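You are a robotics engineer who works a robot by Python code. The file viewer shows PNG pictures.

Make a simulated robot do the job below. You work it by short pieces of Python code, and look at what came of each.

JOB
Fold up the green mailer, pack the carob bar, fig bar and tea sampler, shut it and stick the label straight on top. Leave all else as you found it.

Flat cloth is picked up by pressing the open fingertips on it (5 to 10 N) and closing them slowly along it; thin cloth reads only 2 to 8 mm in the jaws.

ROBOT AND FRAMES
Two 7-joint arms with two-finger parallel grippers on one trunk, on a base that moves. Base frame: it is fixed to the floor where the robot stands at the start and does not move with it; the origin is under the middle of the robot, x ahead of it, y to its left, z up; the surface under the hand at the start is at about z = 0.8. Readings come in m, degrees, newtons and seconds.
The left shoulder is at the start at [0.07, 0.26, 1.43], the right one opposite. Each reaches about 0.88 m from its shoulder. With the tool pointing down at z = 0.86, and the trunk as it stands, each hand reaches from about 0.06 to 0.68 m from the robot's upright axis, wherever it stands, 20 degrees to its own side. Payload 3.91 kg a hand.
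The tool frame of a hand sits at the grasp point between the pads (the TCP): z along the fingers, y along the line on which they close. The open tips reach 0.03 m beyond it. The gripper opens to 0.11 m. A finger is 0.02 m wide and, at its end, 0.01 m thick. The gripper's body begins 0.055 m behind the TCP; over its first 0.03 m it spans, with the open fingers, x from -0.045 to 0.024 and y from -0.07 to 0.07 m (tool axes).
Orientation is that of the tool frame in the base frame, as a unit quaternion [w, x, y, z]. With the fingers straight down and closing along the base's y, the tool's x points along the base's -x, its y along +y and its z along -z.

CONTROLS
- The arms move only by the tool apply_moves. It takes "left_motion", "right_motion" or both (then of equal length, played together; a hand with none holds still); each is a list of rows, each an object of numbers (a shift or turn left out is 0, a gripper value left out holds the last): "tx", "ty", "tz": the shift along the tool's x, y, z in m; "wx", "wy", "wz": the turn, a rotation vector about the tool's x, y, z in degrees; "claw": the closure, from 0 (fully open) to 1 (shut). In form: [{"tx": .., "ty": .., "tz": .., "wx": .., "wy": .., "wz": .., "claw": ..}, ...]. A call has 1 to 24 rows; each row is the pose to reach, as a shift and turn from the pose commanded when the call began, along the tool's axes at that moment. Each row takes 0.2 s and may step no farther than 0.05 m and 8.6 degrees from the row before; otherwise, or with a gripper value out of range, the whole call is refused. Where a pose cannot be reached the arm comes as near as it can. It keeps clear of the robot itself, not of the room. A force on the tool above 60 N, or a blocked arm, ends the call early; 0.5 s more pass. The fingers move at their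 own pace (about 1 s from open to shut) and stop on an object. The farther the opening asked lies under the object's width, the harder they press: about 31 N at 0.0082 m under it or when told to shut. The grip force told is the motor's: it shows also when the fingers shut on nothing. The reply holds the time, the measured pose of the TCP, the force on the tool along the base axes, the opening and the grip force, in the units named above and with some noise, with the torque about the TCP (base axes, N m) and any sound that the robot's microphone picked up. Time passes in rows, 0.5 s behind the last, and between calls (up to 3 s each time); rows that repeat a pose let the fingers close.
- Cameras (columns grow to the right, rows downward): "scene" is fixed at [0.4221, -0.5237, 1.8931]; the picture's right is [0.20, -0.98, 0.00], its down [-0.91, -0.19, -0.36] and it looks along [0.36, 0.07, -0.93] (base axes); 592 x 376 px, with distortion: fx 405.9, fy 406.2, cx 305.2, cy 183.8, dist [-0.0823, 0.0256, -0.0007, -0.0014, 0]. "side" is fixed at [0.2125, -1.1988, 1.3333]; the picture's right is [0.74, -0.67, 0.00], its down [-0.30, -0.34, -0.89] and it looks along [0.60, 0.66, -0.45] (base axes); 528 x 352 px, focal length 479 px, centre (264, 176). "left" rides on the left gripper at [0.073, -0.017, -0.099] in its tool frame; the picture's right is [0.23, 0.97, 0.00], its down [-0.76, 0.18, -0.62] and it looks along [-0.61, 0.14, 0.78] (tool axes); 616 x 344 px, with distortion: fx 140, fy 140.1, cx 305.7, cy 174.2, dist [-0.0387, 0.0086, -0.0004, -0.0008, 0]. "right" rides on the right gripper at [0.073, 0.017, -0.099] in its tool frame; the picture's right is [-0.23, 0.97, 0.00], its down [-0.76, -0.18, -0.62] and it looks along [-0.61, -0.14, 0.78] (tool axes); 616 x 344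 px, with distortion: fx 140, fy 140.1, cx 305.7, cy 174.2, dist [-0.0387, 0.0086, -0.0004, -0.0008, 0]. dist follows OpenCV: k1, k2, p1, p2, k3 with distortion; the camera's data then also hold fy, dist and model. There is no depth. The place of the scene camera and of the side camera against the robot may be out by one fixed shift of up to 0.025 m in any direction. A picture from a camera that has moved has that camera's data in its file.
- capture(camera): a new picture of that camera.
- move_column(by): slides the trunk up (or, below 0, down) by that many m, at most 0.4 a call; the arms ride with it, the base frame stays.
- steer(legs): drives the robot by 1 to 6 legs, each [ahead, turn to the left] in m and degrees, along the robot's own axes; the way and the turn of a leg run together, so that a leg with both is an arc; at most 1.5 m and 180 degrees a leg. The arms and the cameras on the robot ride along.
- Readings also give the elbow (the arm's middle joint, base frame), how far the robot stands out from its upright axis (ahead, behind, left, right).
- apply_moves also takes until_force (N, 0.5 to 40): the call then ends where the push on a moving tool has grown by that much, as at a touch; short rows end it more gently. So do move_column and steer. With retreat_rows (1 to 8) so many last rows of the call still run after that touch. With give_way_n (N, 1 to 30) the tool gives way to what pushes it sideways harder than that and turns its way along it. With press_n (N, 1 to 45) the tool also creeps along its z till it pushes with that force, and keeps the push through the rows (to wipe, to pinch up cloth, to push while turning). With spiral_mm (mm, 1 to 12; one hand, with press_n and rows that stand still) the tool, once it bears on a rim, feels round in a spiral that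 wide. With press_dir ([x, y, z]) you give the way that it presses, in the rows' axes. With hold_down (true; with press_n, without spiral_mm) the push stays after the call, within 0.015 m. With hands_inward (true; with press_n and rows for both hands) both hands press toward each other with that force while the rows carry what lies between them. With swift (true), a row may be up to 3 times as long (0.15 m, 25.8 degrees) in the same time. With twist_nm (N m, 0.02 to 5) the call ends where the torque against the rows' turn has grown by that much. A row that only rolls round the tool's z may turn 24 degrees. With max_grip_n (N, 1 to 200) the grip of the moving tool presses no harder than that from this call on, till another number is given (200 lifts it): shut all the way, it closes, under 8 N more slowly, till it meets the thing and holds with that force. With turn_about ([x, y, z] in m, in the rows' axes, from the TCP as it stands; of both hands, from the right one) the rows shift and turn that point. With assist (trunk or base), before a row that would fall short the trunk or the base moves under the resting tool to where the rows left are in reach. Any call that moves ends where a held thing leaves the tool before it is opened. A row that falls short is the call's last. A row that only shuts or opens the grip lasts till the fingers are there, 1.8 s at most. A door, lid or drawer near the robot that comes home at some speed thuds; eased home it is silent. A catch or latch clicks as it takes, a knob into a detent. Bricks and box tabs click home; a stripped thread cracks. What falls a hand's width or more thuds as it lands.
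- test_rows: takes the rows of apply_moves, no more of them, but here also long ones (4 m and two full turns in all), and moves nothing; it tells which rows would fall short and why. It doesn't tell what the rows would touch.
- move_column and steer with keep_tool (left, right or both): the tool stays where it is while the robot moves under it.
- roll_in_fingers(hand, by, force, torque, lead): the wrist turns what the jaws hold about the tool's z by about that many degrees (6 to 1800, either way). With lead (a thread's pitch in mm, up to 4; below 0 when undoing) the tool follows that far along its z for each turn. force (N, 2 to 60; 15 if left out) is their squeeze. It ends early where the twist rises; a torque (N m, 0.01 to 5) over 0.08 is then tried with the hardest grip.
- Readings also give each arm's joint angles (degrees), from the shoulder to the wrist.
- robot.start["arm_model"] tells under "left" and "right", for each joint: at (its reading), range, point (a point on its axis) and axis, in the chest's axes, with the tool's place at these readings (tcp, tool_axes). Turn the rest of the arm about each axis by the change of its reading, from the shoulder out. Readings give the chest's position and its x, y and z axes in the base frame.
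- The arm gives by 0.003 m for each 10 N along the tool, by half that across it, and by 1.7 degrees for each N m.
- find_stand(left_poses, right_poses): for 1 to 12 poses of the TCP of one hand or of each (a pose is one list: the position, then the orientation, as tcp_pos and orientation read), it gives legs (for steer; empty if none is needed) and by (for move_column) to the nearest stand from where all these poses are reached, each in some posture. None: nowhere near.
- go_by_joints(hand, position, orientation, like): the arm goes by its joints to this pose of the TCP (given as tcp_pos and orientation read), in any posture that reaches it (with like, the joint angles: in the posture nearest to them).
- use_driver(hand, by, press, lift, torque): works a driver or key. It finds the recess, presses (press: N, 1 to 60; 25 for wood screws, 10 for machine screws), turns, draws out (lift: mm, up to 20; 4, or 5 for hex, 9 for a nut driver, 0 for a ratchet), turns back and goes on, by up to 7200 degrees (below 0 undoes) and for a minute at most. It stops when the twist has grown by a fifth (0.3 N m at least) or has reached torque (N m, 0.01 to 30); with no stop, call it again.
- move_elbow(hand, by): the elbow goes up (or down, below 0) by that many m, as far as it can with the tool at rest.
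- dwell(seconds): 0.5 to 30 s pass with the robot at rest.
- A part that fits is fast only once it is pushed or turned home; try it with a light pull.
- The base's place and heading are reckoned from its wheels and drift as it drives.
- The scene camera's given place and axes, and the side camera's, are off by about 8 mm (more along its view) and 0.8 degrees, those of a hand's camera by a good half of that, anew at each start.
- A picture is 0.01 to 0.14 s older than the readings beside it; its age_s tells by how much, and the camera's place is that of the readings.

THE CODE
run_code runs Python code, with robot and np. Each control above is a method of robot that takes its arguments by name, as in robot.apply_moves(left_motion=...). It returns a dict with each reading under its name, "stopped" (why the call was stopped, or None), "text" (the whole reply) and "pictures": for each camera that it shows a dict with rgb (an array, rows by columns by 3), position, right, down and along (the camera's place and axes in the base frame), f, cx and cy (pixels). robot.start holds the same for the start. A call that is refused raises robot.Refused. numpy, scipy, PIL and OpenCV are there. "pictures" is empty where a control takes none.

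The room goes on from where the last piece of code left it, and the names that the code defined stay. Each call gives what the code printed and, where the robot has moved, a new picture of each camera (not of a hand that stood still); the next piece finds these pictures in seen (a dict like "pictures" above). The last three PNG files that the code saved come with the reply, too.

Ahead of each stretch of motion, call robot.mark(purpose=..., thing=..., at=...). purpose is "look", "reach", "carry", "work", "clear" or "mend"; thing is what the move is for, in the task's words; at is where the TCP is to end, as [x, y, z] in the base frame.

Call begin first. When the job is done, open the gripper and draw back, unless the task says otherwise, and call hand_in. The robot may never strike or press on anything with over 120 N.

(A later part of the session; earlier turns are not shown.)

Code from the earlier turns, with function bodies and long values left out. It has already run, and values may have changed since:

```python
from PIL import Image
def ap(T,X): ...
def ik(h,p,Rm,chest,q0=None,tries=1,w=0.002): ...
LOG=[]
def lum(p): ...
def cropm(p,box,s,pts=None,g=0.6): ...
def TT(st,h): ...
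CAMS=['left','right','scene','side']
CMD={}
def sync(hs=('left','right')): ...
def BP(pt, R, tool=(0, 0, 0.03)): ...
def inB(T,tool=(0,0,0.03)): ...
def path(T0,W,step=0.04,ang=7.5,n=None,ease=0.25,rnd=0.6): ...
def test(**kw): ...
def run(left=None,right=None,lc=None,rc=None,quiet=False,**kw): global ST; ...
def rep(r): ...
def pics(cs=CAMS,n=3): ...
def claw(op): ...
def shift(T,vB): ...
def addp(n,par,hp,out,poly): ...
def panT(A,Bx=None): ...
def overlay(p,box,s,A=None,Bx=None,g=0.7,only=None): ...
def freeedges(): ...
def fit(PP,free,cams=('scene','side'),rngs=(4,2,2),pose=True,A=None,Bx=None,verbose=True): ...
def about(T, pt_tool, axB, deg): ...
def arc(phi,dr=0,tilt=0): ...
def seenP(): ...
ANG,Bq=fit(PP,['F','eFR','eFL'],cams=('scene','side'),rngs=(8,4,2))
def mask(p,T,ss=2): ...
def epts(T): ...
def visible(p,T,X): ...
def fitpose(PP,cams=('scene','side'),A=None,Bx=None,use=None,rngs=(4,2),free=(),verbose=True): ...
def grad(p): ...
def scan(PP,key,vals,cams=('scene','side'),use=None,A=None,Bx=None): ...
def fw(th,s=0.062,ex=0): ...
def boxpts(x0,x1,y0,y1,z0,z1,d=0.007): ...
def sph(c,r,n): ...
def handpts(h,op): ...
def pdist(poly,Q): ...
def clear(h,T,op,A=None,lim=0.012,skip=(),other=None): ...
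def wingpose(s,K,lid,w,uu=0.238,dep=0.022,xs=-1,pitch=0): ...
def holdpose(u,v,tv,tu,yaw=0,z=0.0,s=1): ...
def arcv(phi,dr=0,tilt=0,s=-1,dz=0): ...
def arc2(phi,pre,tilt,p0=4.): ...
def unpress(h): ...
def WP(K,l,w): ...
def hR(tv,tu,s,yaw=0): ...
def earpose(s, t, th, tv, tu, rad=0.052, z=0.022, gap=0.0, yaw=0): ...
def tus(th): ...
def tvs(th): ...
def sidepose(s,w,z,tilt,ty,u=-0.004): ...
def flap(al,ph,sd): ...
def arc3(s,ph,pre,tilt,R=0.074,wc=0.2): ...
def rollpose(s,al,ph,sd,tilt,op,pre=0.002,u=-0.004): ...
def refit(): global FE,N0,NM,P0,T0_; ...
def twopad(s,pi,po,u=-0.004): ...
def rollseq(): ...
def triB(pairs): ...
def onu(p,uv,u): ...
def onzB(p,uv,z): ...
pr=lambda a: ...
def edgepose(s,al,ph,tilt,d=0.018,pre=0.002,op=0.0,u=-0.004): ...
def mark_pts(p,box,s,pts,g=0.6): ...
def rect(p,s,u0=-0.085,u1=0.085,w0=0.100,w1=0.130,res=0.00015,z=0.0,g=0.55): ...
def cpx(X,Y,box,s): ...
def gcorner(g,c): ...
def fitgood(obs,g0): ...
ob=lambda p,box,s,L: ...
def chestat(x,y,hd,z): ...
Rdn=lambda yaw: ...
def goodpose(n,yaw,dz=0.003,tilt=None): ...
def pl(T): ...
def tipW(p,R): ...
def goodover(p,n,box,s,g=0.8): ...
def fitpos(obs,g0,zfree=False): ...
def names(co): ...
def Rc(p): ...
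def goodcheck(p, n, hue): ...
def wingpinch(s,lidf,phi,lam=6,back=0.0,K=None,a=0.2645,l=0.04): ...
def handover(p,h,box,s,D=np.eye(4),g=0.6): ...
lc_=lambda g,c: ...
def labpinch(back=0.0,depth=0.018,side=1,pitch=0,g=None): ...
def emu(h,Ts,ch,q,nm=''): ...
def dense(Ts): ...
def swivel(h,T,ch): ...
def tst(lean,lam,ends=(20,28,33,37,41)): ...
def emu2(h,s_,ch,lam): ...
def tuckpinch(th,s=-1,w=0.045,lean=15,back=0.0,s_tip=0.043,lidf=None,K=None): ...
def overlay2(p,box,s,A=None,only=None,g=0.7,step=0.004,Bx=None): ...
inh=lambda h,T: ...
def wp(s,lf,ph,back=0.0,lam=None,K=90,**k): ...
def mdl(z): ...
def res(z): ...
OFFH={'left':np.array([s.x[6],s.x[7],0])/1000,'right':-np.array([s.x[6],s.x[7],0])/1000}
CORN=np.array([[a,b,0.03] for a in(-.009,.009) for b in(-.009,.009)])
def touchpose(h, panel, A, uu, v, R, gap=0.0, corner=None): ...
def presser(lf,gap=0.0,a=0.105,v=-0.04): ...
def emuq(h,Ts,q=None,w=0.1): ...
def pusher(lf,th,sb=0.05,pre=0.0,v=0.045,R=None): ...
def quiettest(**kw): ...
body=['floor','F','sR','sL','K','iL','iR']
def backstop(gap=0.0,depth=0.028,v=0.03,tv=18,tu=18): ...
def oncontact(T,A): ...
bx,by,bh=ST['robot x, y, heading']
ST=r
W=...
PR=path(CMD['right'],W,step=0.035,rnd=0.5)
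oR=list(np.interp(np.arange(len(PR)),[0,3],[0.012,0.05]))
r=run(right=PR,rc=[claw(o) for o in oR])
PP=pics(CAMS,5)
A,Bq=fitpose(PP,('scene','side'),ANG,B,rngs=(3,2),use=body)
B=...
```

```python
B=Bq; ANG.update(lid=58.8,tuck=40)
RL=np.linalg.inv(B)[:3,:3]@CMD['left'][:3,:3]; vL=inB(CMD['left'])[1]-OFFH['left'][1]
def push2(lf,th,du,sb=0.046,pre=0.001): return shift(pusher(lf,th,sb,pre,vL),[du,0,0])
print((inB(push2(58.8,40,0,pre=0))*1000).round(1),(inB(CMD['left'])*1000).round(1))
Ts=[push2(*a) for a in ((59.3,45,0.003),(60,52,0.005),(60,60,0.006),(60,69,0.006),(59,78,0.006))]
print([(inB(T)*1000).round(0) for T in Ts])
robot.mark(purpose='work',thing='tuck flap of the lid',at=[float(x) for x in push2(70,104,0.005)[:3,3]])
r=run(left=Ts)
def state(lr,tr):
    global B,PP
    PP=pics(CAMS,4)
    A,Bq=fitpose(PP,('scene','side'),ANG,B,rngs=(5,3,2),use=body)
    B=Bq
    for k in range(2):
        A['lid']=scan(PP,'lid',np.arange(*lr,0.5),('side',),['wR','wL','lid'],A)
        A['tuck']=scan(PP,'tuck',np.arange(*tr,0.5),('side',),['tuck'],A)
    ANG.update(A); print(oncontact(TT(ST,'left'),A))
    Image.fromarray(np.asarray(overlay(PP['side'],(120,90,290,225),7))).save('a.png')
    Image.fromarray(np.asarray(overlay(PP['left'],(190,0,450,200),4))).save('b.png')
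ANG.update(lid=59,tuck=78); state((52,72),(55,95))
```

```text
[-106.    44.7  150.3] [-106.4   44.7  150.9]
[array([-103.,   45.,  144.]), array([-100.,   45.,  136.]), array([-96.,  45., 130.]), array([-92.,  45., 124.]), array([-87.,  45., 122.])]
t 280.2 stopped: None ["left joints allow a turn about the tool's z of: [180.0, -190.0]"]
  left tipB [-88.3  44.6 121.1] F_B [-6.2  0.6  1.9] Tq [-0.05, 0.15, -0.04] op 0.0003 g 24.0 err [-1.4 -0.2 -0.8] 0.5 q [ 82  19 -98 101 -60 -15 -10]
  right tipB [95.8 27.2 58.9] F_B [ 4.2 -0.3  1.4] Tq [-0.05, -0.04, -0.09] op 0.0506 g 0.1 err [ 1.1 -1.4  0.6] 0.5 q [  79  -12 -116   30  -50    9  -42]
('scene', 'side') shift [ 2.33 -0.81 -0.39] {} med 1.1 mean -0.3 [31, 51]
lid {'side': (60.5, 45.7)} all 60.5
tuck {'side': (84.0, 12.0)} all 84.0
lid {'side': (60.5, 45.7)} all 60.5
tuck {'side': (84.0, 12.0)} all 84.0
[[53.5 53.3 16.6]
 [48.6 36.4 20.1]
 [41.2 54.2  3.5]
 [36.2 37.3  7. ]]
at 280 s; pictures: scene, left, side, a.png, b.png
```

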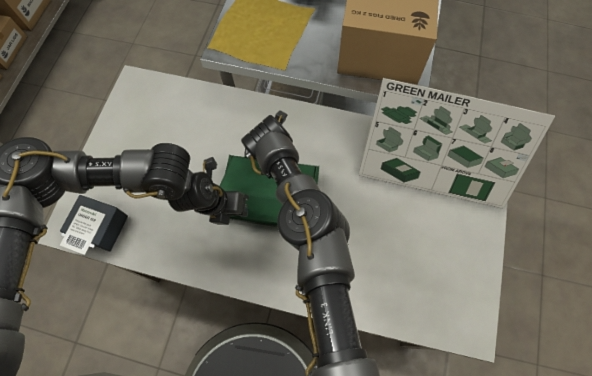

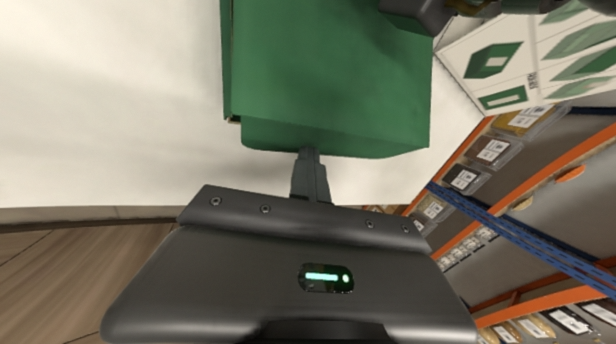

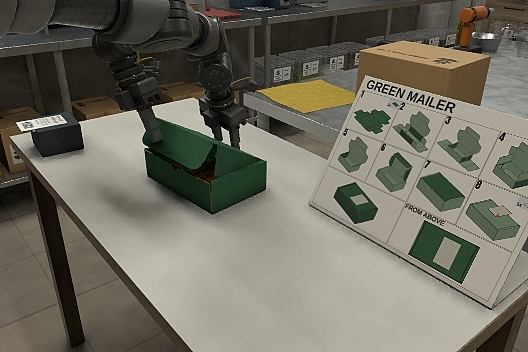

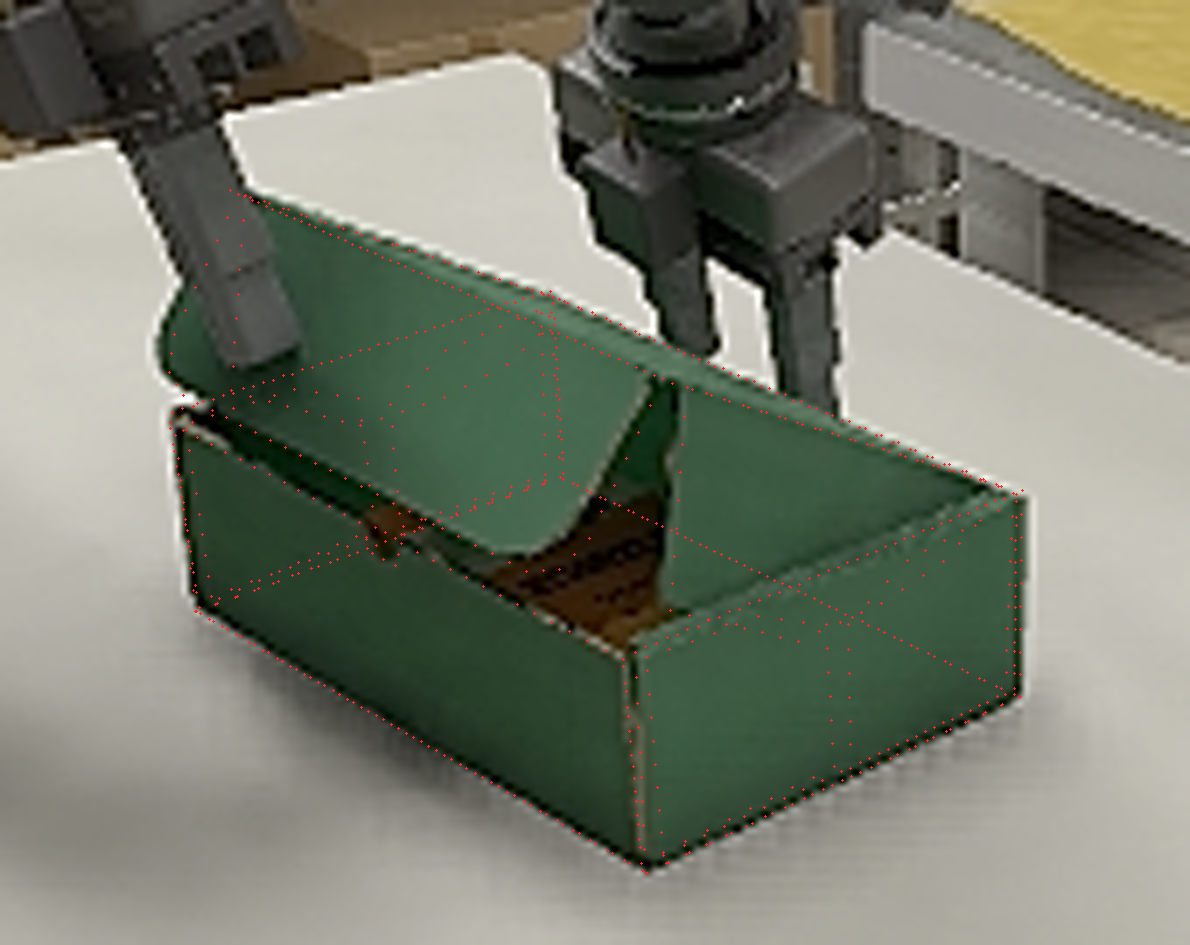

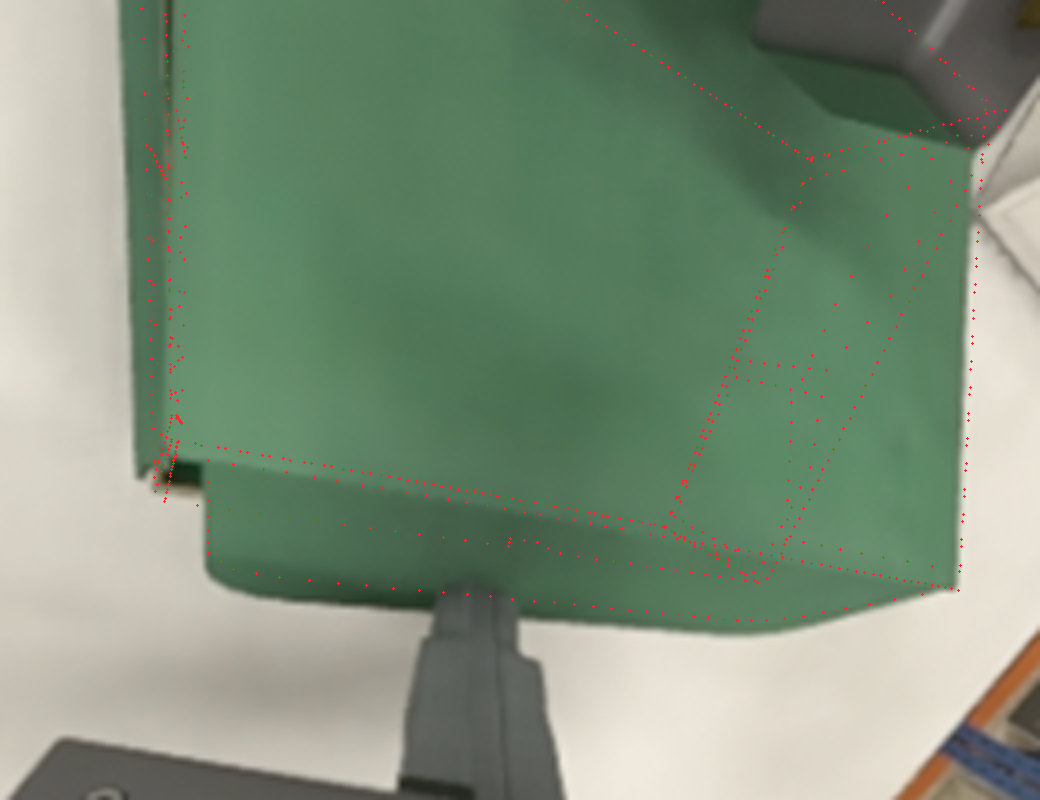

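```python
Tc=CMD['left'].copy(); base=pusher(60,81,0.042,0,vL)
def rel(lf,th,sb=0.042): 
    T=Tc.copy(); T[:3,3]+=pusher(lf,th,sb,0,vL)[:3,3]-base[:3,3]; return T
Ts=[rel(*a) for a in ((60,88),(60,95),(60.3,101),(61,104))]
print([(inB(T)*1000).round(0) for T in Ts])
r=run(left=Ts)
ANG.update(lid=61,tuck=104); state((54,70),(85,115))
ANG['F']=scan(PP,'F',np.arange(82,95,0.5),('side',),['F'],ANG)
Image.fromarray(np.asarray(cropm(PP['side'],(180,130,240,200),14,g=0.55))).save('c.png')
```

```text
[array([-85.,  45., 119.]), array([-81.,  45., 116.]), array([-77.,  45., 113.]), array([-75.,  45., 111.])]
t 281.6 stopped: None ["left joints allow a turn about the tool's z of: [180.0, -190.0]"]
  left tipB [-76.8  44.  112.4] F_B [-4.2  1.   1.1] Tq [-0.02, 0.06, -0.04] op 0.0003 g 23.8 err [-1.2 -0.9  1.6] 0.4 q [ 81  18 -98  97 -58 -14 -13]
  right tipB [93.2 28.7 58.9] F_B [ 3.9 -0.5  1.2] Tq [0.02, -0.04, -0.07] op 0.0506 g 0.1 err [ 1.1 -1.4  0.6] 0.5 q [  79  -12 -116   30  -50    9  -42]
('scene', 'side') shift [ 0.08  0.01 -0.03] {} med 1.25 mean -0.32 [32, 51]
lid {'side': (60.0, 49.6)} all 60.0
tuck {'side': (104.0, 13.8)} all 104.0
lid {'side': (60.0, 49.6)} all 60.0
tuck {'side': (104.0, 13.8)} all 104.0
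[[50.  52.5 17.8]
 [44.2 35.6 19.4]
 [42.8 53.5  1.4]
 [36.9 36.5  3. ]]
F {'side': (88.0, 17.1)} all 88.0
at 282 s; pictures: scene, left, side, a.png, b.png, c.png
```

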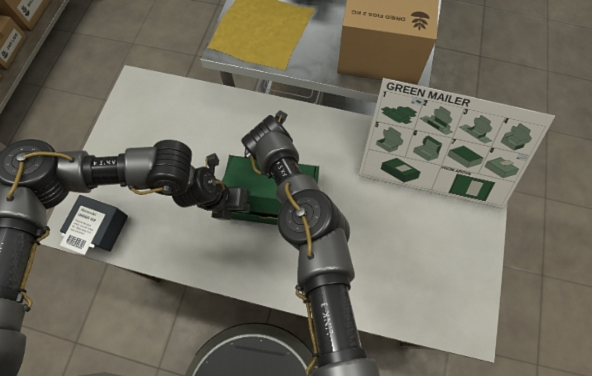

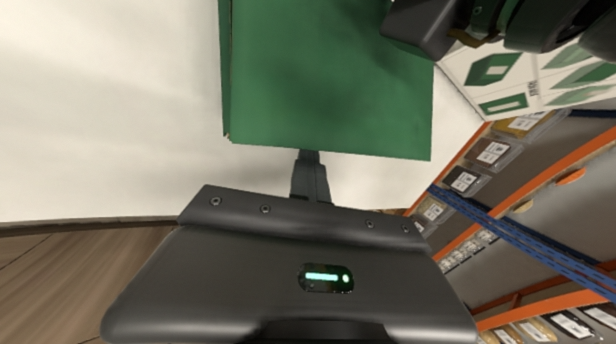

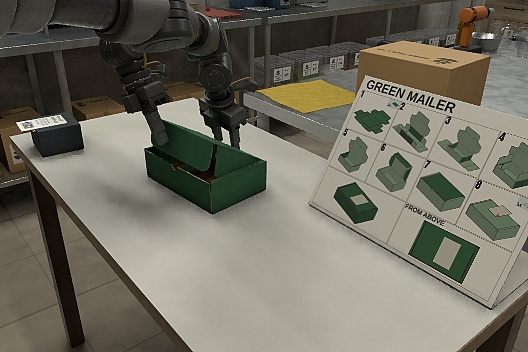

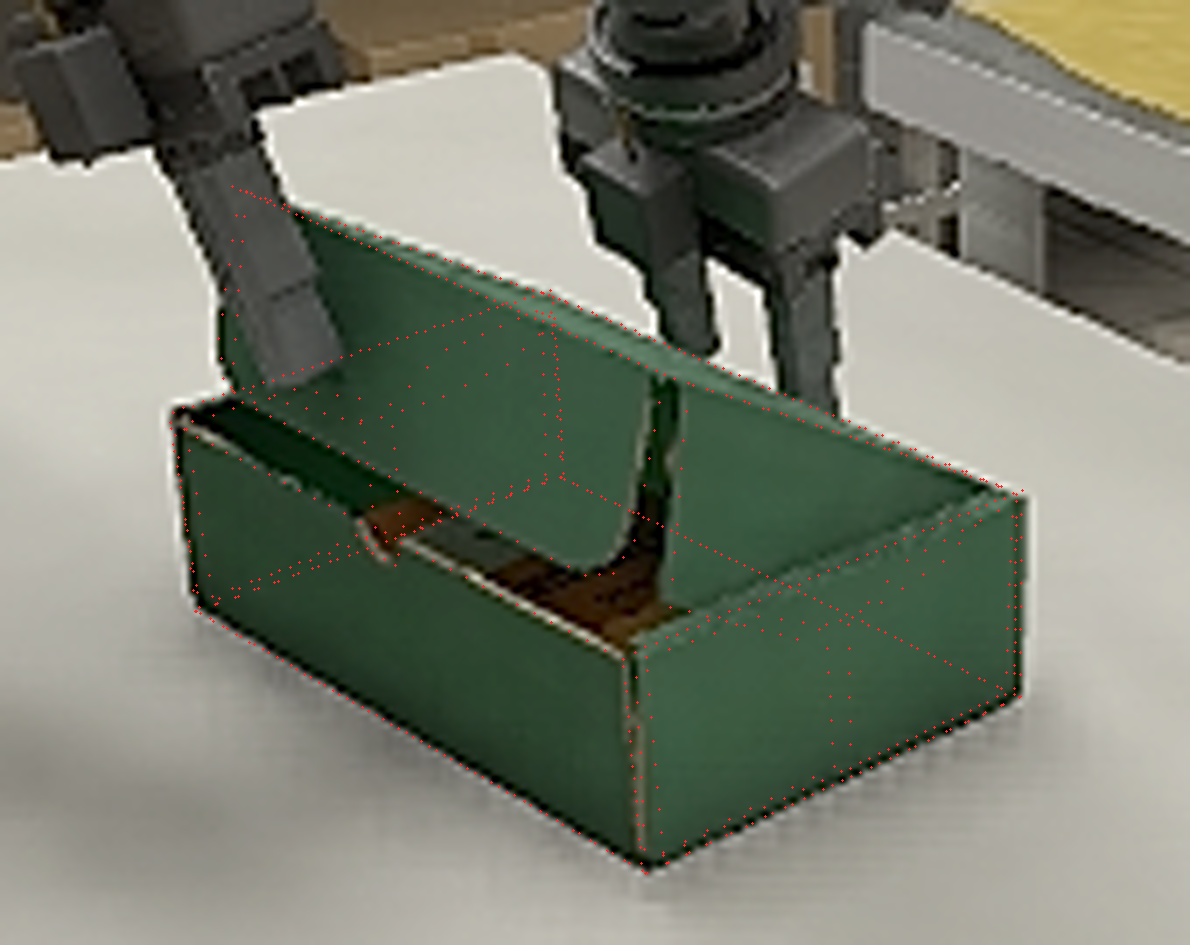

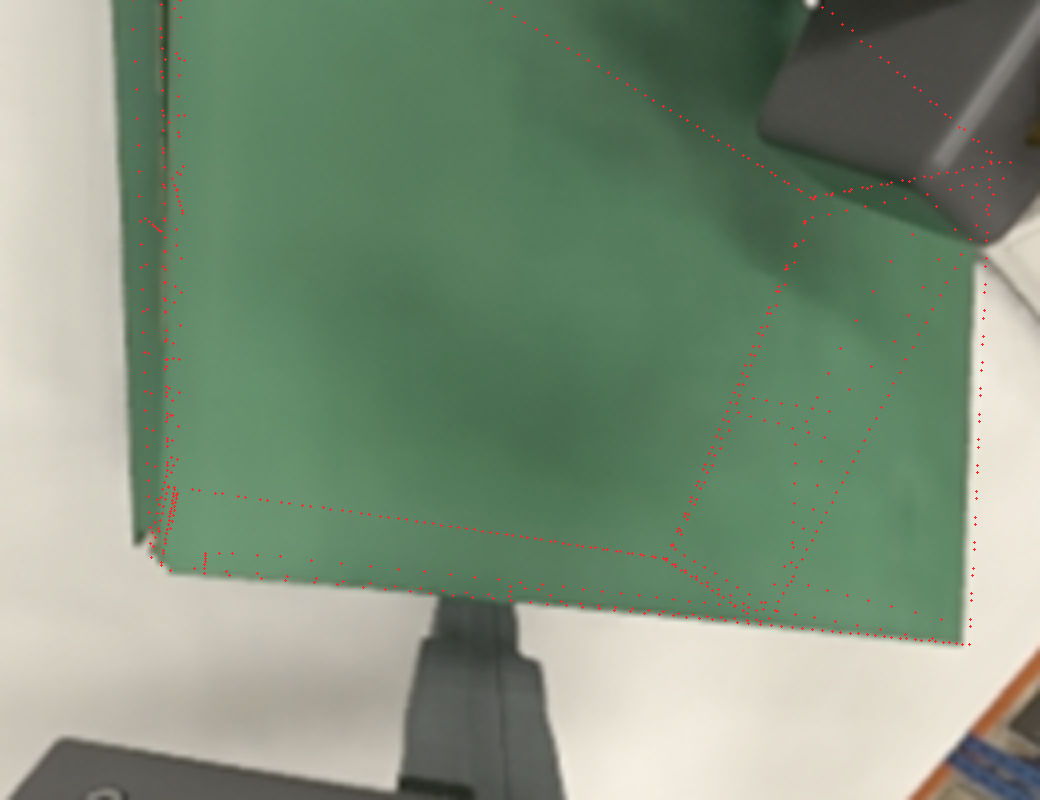

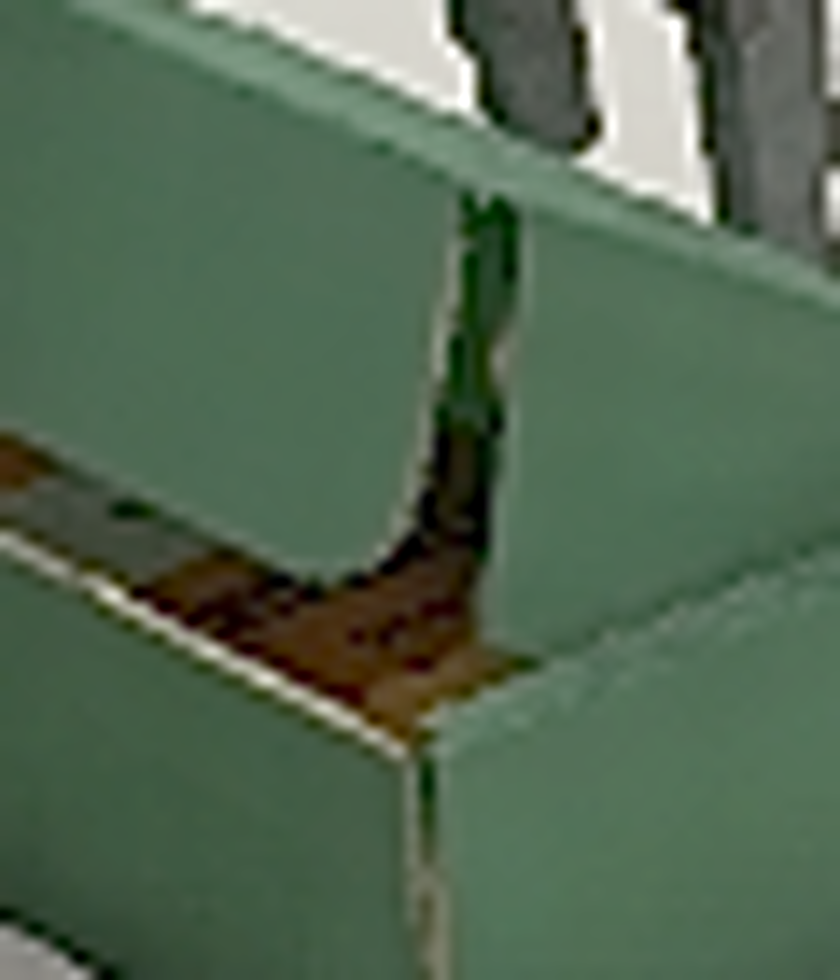

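```python
Tc=CMD['left'].copy(); base=pusher(60,104,0.043,0,vL)
Ts=[rel(*a,sb=0.043) for a in ((62,104),(65,103.5),(68,103),(70.5,102),(72,101))]
print([(inB(T)*1000).round(0) for T in Ts])
r=run(left=Ts)
ANG.update(lid=72,tuck=101); state((64,78),(90,110))
Image.fromarray(np.asarray(cropm(PP['side'],(180,130,240,200),14,g=0.55))).save('c.png')
```

```text
[array([-77.,  45., 106.]), array([-78.,  45.,  98.]), array([-80.,  45.,  90.]), array([-81.,  45.,  84.]), array([-82.,  45.,  80.])]
t 283.0 stopped: None ["left joints allow a turn about the tool's z of: [170.0, -200.0]"]
  left tipB [-81.2  45.   81. ] F_B [-2.1  1.4  1.7] Tq [0.0, 0.01, 0.0] op 0.0003 g 23.9 err [0.9 0.1 1.3] 0.2 q [  77   18 -100   96  -56  -17  -16]
  right tipB [93.1 28.9 58.8] F_B [ 2.8 -0.7  2.3] Tq [0.0, -0.02, -0.07] op 0.0506 g 0.0 err [ 1.1 -1.4  0.5] 0.4 q [  79  -12 -116   30  -50    9  -42]
('scene', 'side') shift [ 0.34  0.24 -0.18] {} med 0.72 mean -0.54 [30, 49]
lid {'side': (64.0, 4.6)} all 64.0
tuck {'side': (94.0, 5.7)} all 94.0
lid {'side': (64.0, 4.6)} all 64.0
tuck {'side': (94.0, 5.7)} all 94.0
[[ 72.1  53.    4.2]
 [ 66.4  36.    6.3]
 [ 63.1  54.  -11.4]
 [ 57.5  37.1  -9.3]]
at 283 s; pictures: scene, left, side, a.png, b.png, c.png
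```

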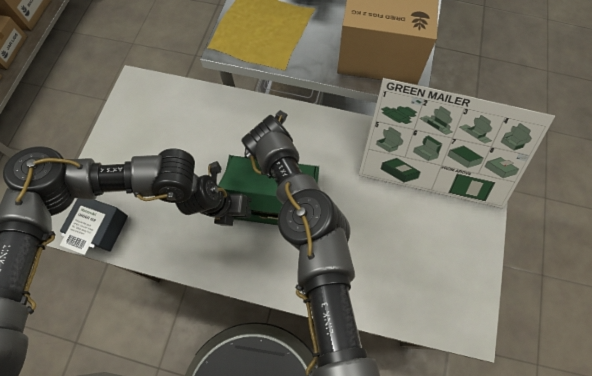

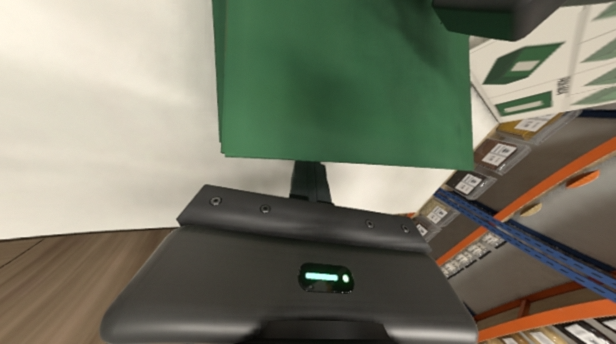

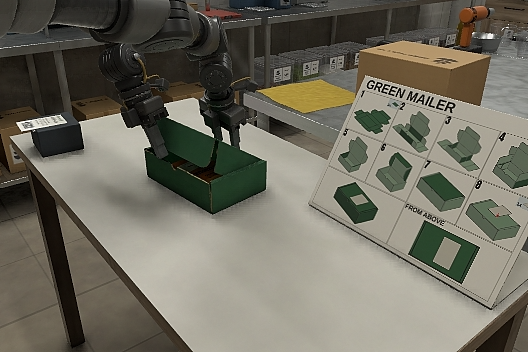

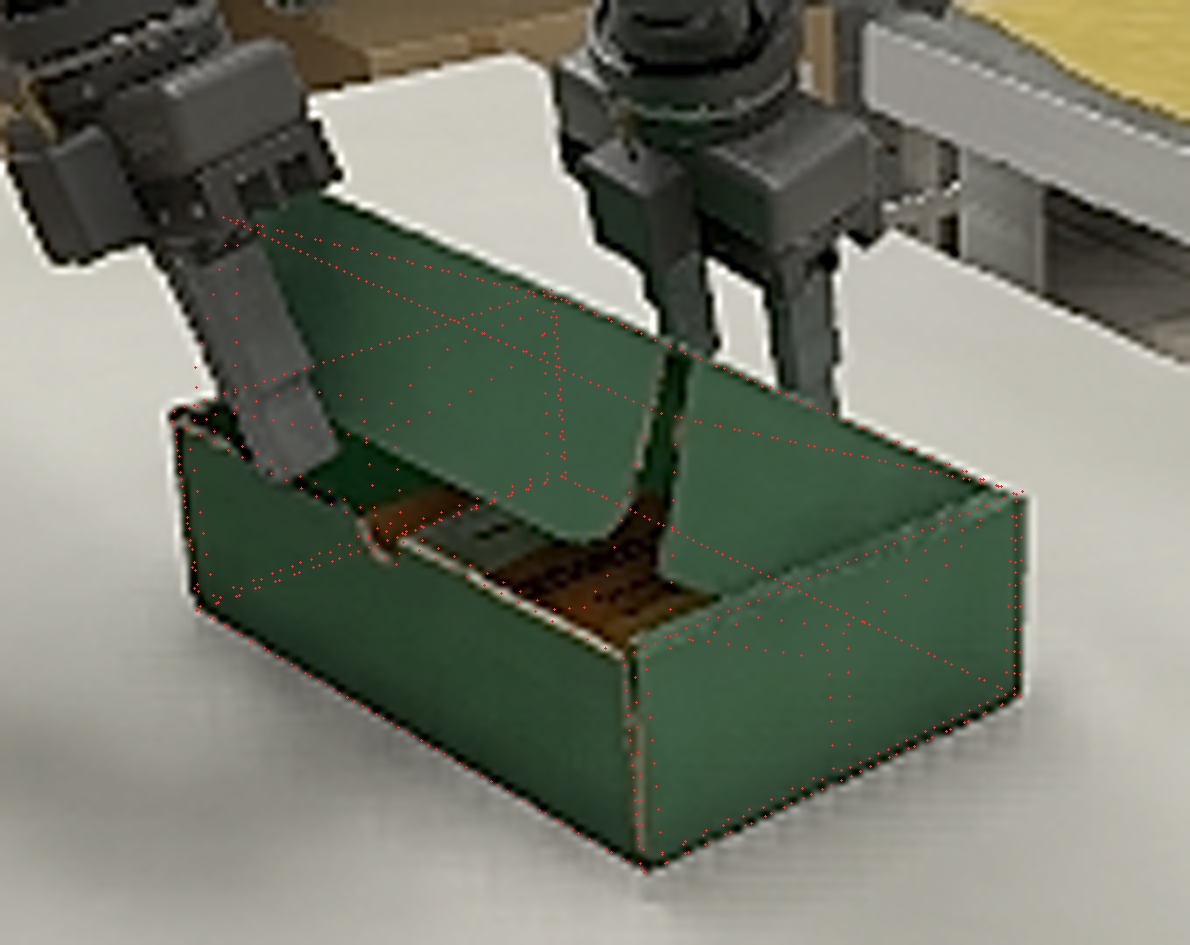

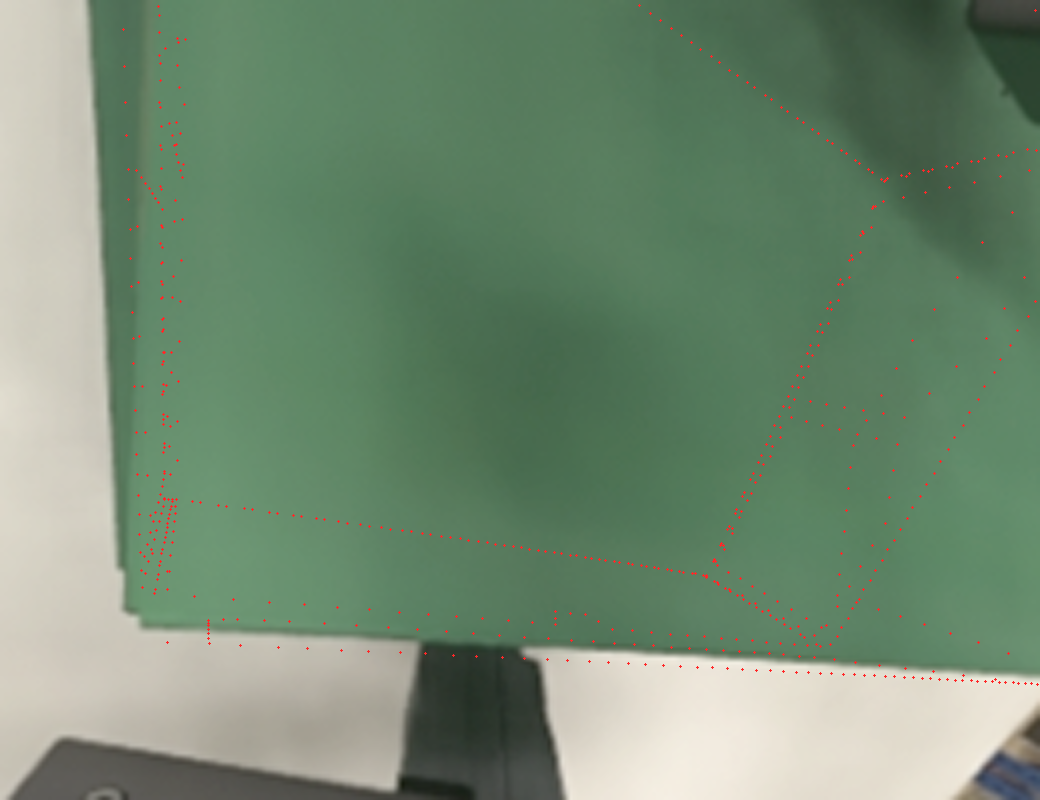

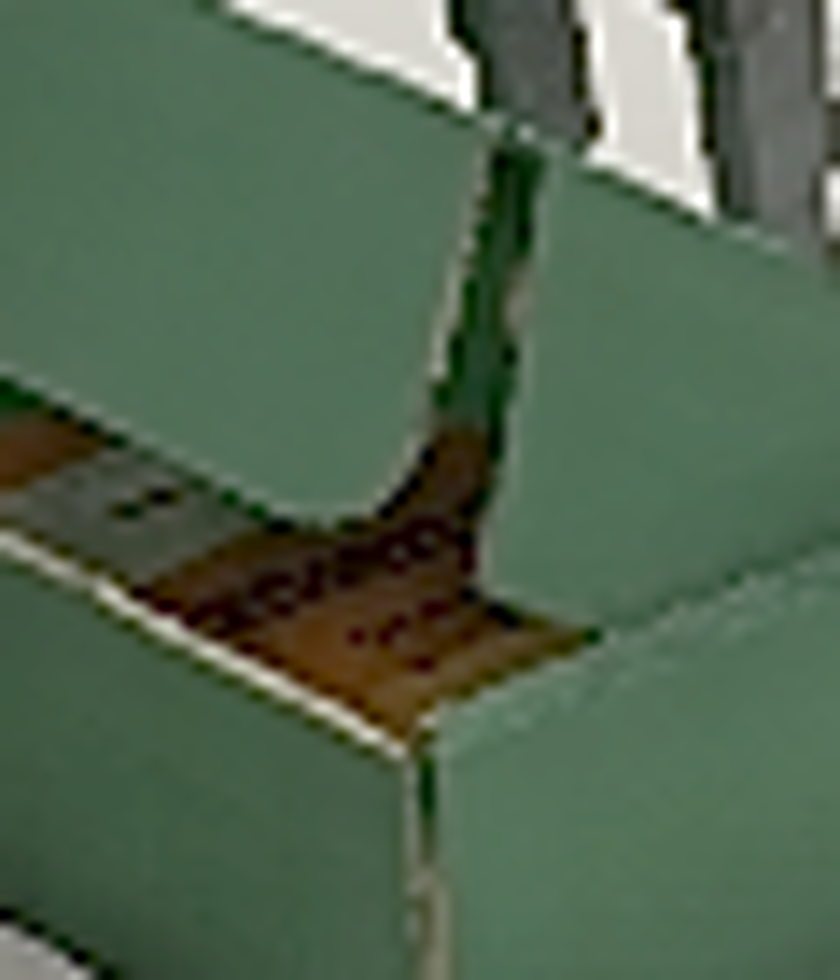

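```python
import time
state((46,68),(85,118)); print(ANG); print(B.round(4)); rep(ST)
Image.fromarray(PP['scene']['rgb']).resize((1184,752),Image.LANCZOS).save('c.png')
```

```text
('scene', 'side') shift [ 0.06  0.04 -0.01] {} med 0.67 mean -0.49 [31, 50]
lid {'side': (57.5, 38.6)} all 57.5
tuck {'side': (109.0, 9.0)} all 109.0
lid {'side': (57.5, 38.6)} all 57.5
tuck {'side': (109.0, 9.0)} all 109.0
[[87.2 52.9 19.5]
 [81.3 36.  20.8]
 [80.7 54.   2.8]
 [74.7 37.   4.1]]
{'F': 88.0, 'K': 90, 'lid': 57.5, 'tuck': 109.0, 'eFL': 88, 'eKL': 92, 'sL': 90, 'iL': 180, 'wL': 88, 'eFR': 88, 'eKR': 88, 'sR': 90, 'iR': 180, 'wR': 88}
[[ 0.9979 -0.064   0.      0.7759]
 [ 0.064   0.9979  0.     -0.3616]
 [ 0.      0.      1.      0.8015]
 [ 0.      0.      0.      1.    ]]
t 283.0 stopped: None ["left joints allow a turn about the tool's z of: [170.0, -200.0]"]
  left tipB [-81.8  44.4  81. ] F_B [-2.1  1.4  1.7] Tq [0.0, 0.01, 0.0] op 0.0003 g 23.9 err [0.9 0.1 1.3] 0.2 q [  77   18 -100   96  -56  -17  -16]
  right tipB [92.6 28.9 58.8] F_B [ 2.8 -0.7  2.3] Tq [0.0, -0.02, -0.07] op 0.0506 g 0.0 err [ 1.1 -1.4  0.5] 0.4 q [  79  -12 -116   30  -50    9  -42]
at 283 s; pictures: a.png, b.png, c.png
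```

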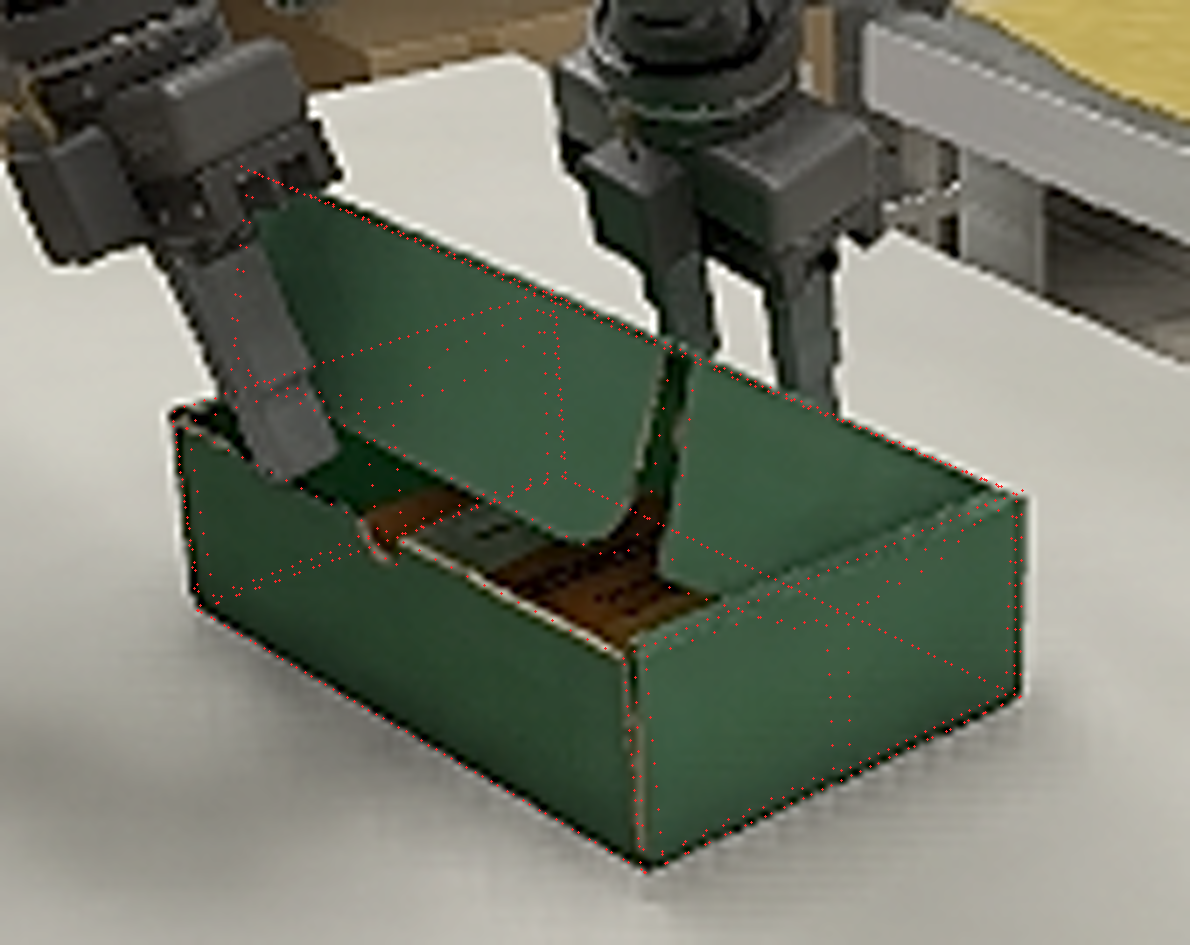

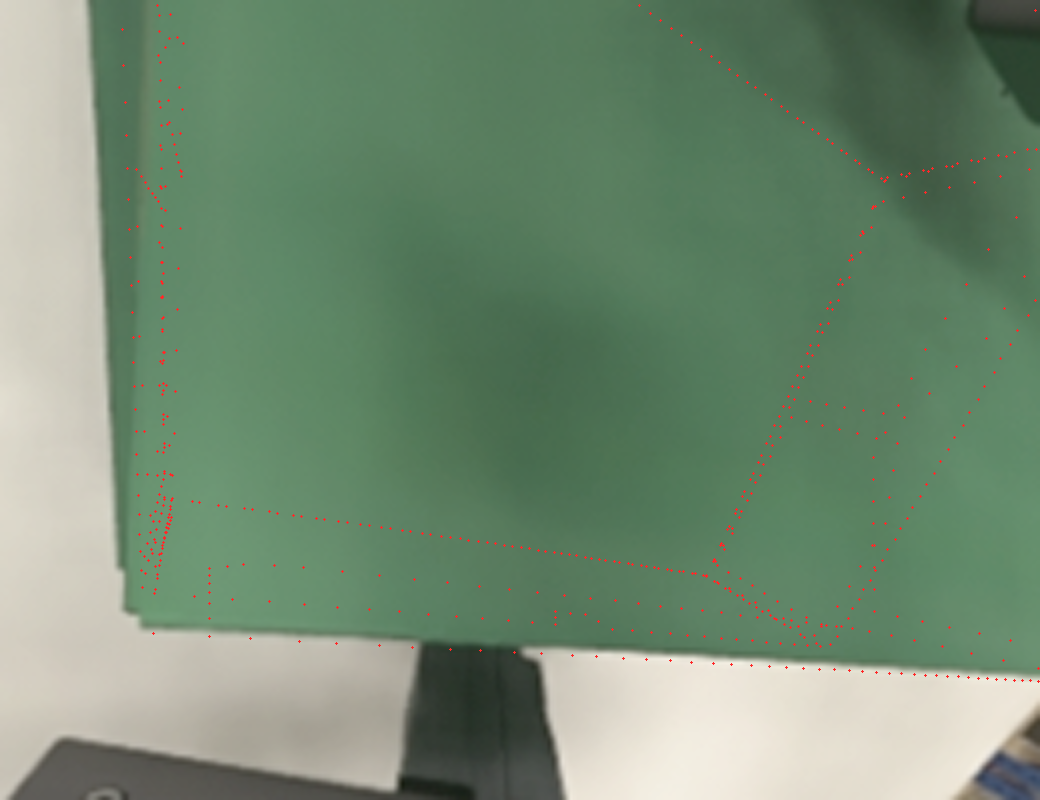

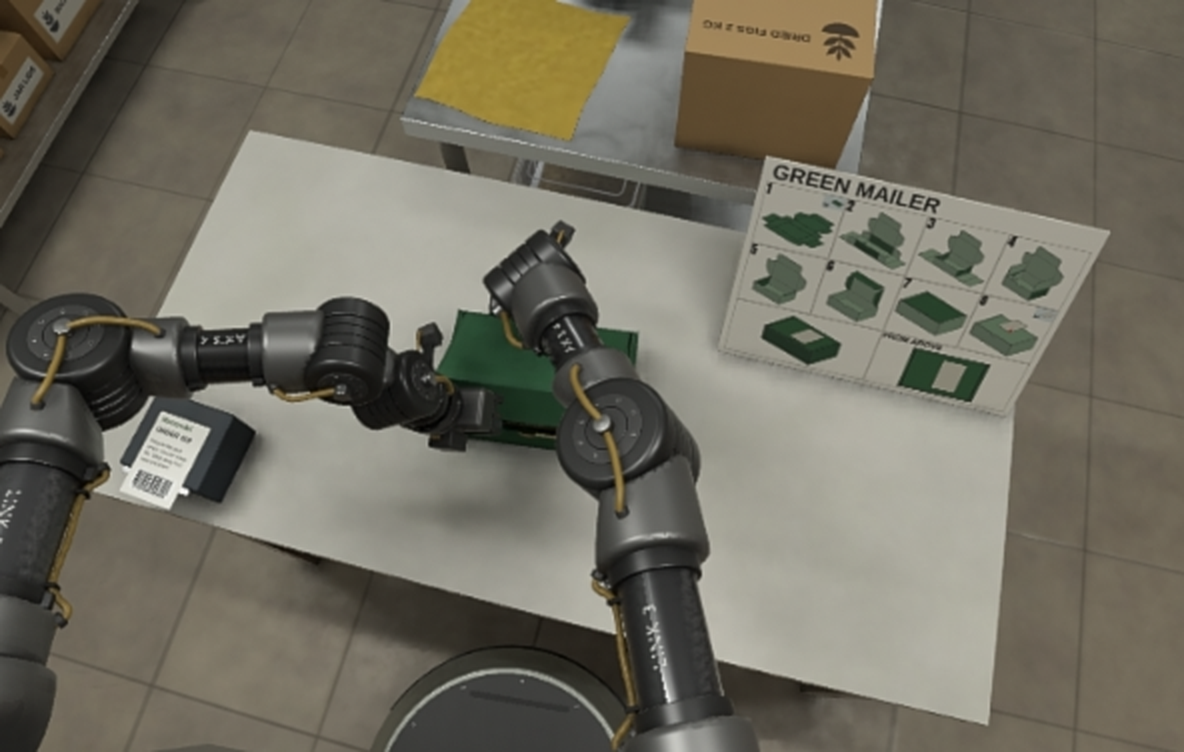

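```python
ANG.update(lid=57.0,tuck=103.0)
TL=CMD['left']; TR=CMD['right']
print('left corners B',(ap(np.linalg.inv(B)@shift(TT(ST,'left'),-OFFH['left']),CORN)*1000).round(1))
for lf in (57,62,67,72,80,90):
    T=presser(lf,0,0.11,-0.04); print(lf,(inB(T)*1000).round(1),clear('right',T,0.0,dict(ANG,lid=lf),other=('left',TL,0.0)))
W=[BP([0.100,0.02,0.10],hR(12,14,-1,180)),BP([0.06,-0.01,0.145],hR(16,10,-1,180)),presser(57,0.018,0.11,-0.04),presser(57,0.003,0.11,-0.04)]
PR=path(TR,W,step=0.025,rnd=0.9)
ops=np.interp(np.arange(len(PR)),[0,1,5],[0.05,0.05,0])
for T,o in zip(PR,ops): print((inB(T)*1000).round(0),clear('right',T,o,other=('left',TL,0.0)))
test(right=PR+[presser(l,0,0.11,-0.04) for l in (60,66,72,78,84,90)])
```

```text
left corners B [[-91.8  52.9  76.8]
 [-91.6  36.   82.8]
 [-74.   54.   79.3]
 [-73.8  37.   85.3]]
57 [ -3.9 -39.5 139. ] [('f+', 'lid', 0), ('f-', 'lid', 1)]
62 [ -8.9 -39.5 130.8] [('f+', 'lid', 0), ('f-', 'lid', 1)]
67 [-13.2 -39.5 122.2] [('f+', 'lid', 0), ('f-', 'lid', 2)]
72 [-16.7 -39.5 113.3] [('f+', 'lid', 0), ('f-', 'lid', 2)]
80 [-20.7 -39.5  98.5] [('f+', 'lid', 0), ('f-', 'lid', 2)]
90 [-22.7 -39.5  79.4] [('f+', 'lid', 0), ('f-', 'lid', 3)]
[94. 28. 69.] [('f+', 'K', 1), ('f+', 'lid', 1), ('f-', 'K', 0), ('f-', 'lid', 0)]
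[96. 22. 90.] [('f+', 'K', 10), ('f+', 'lid', 9)]
[ 90.  13. 109.] []
[ 78.   3. 125.] []
[ 62.  -8. 139.] []
[ 44. -19. 147.] []
[ 23. -30. 151.] []
[  4. -39. 149.] [('f+', 'lid', 11)]
[ -2. -39. 142.] [('f+', 'lid', 2), ('f-', 'lid', 4)]
every row is in reach
at 283 s; pictures: scene, side
```

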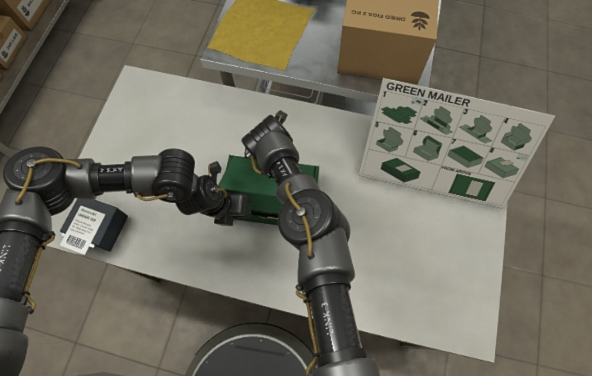

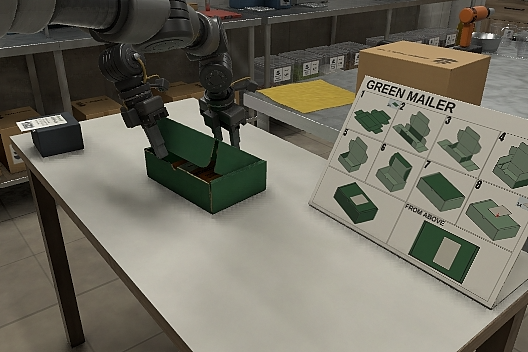

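```python
T0=CMD['left']; Ts=[shift(T0,[0,0,-d]) for d in (0.002,0.004,0.006,0.008)]
robot.mark(purpose='work',thing='green mailer',at=[float(x) for x in Ts[-2][:3,3]])
r=run(left=Ts,until_force=3.0)
PP=pics(CAMS,3)
Image.fromarray(np.asarray(overlay(PP['side'],(120,90,290,225),7))).save('a.png')
```

```text
t 284.4 stopped: stopped in row 4 (left hand): the force on the tool changed by as much as was asked; the commanded pose now lies on the row's line, as far along as the tool got ["left joints allow a turn about the tool's z of: [170.0, -200.0]", "stopped in row 4 (left hand): the force on the tool changed by as much as was asked; the commanded pose now lies on the row's line, as far along as the tool got"]
  left tipB [-83.4  43.3  75.2] F_B [-2.1 -0.1  1.5] Tq [0.0, 0.0, -0.03] op 0.0003 g 24.5 err [0. 0. 0.] 0.0 q [  77   18 -100   95  -55  -17  -16]
  right tipB [92.8 28.9 58.8] F_B [ 1.  -0.6 -1. ] Tq [-0.01, -0.03, -0.01] op 0.0506 g 0.1 err [ 1.2 -1.3  0.5] 0.4 q [  79  -12 -116   30  -50    9  -42]
at 284 s; pictures: scene, left, side, a.png
```

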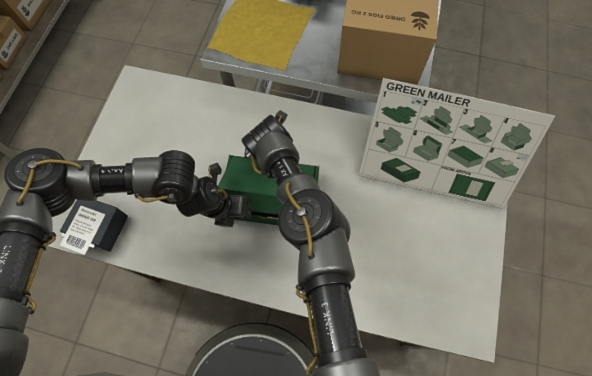

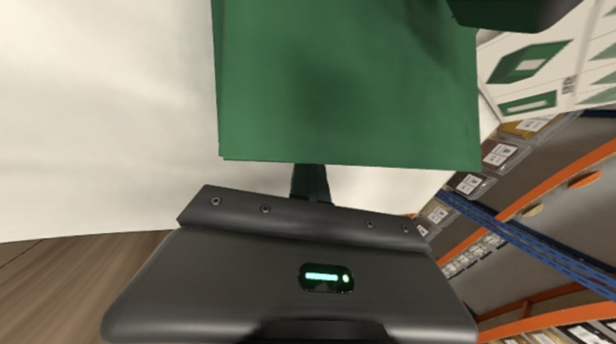

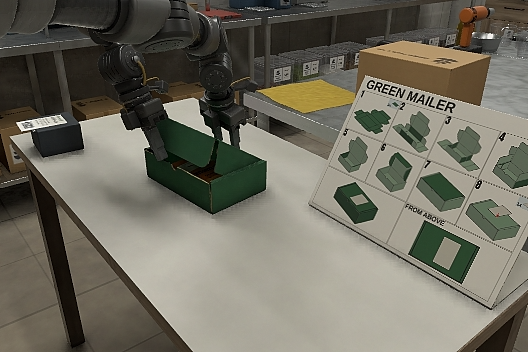

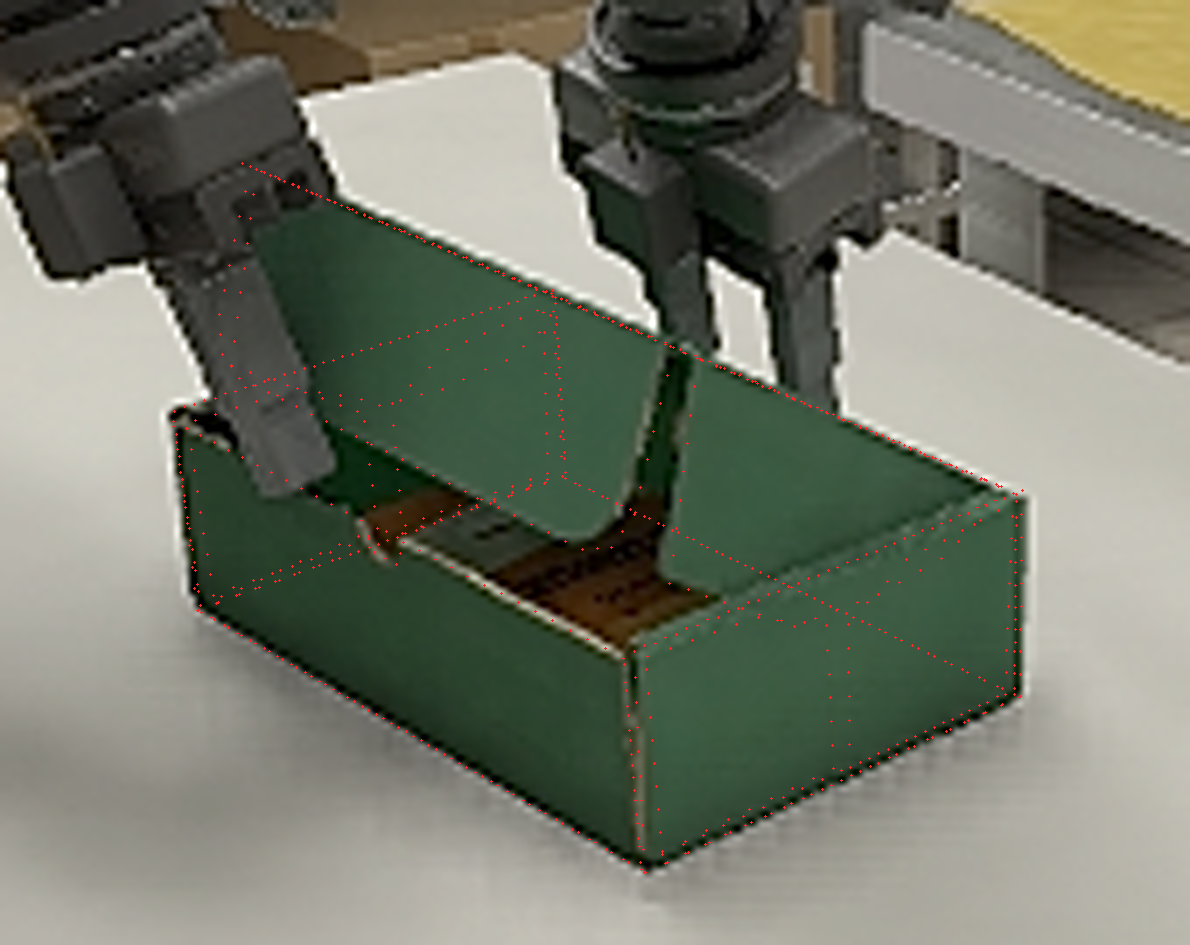

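```python
TLp=shift(CMD['left'],[0.0005,0,-0.0013])
PR=path(CMD['right'],W,step=0.025,rnd=0.9)
ops=np.interp(np.arange(len(PR)),[0,1,5],[0.05,0.05,0])
robot.mark(purpose='reach',thing='green mailer',at=[float(x) for x in PR[-1][:3,3]])
r=run(left=[TLp],right=PR,rc=[float(claw(o)) for o in ops])
PP=pics(CAMS,3)
Image.fromarray(np.asarray(overlay(PP['side'],(120,90,290,225),7))).save('a.png')
```

```text
t 287.3 stopped: None ["left joints allow a turn about the tool's z of: [170.0, -200.0]", "right joints allow a turn about the tool's z of: [210.0, -170.0]"]
  left tipB [-82.8  43.8  74.9] F_B [-1.8  0.6  2.4] Tq [0.04, -0.04, -0.04] op 0.0003 g 24.5 err [0.  0.5 1. ] 0.1 q [  77   18 -100   95  -55  -17  -16]
  right tipB [  0.5 -41.  141.1] F_B [0.6 0.2 0.4] Tq [-0.01, -0.03, 0.03] op 0.0 g 23.0 err [ 2.5 -1.4 -0.4] 0.6 q [  86   16 -100   78  -60    2  -29]
at 287 s; pictures: scene, right, side, a.png
```

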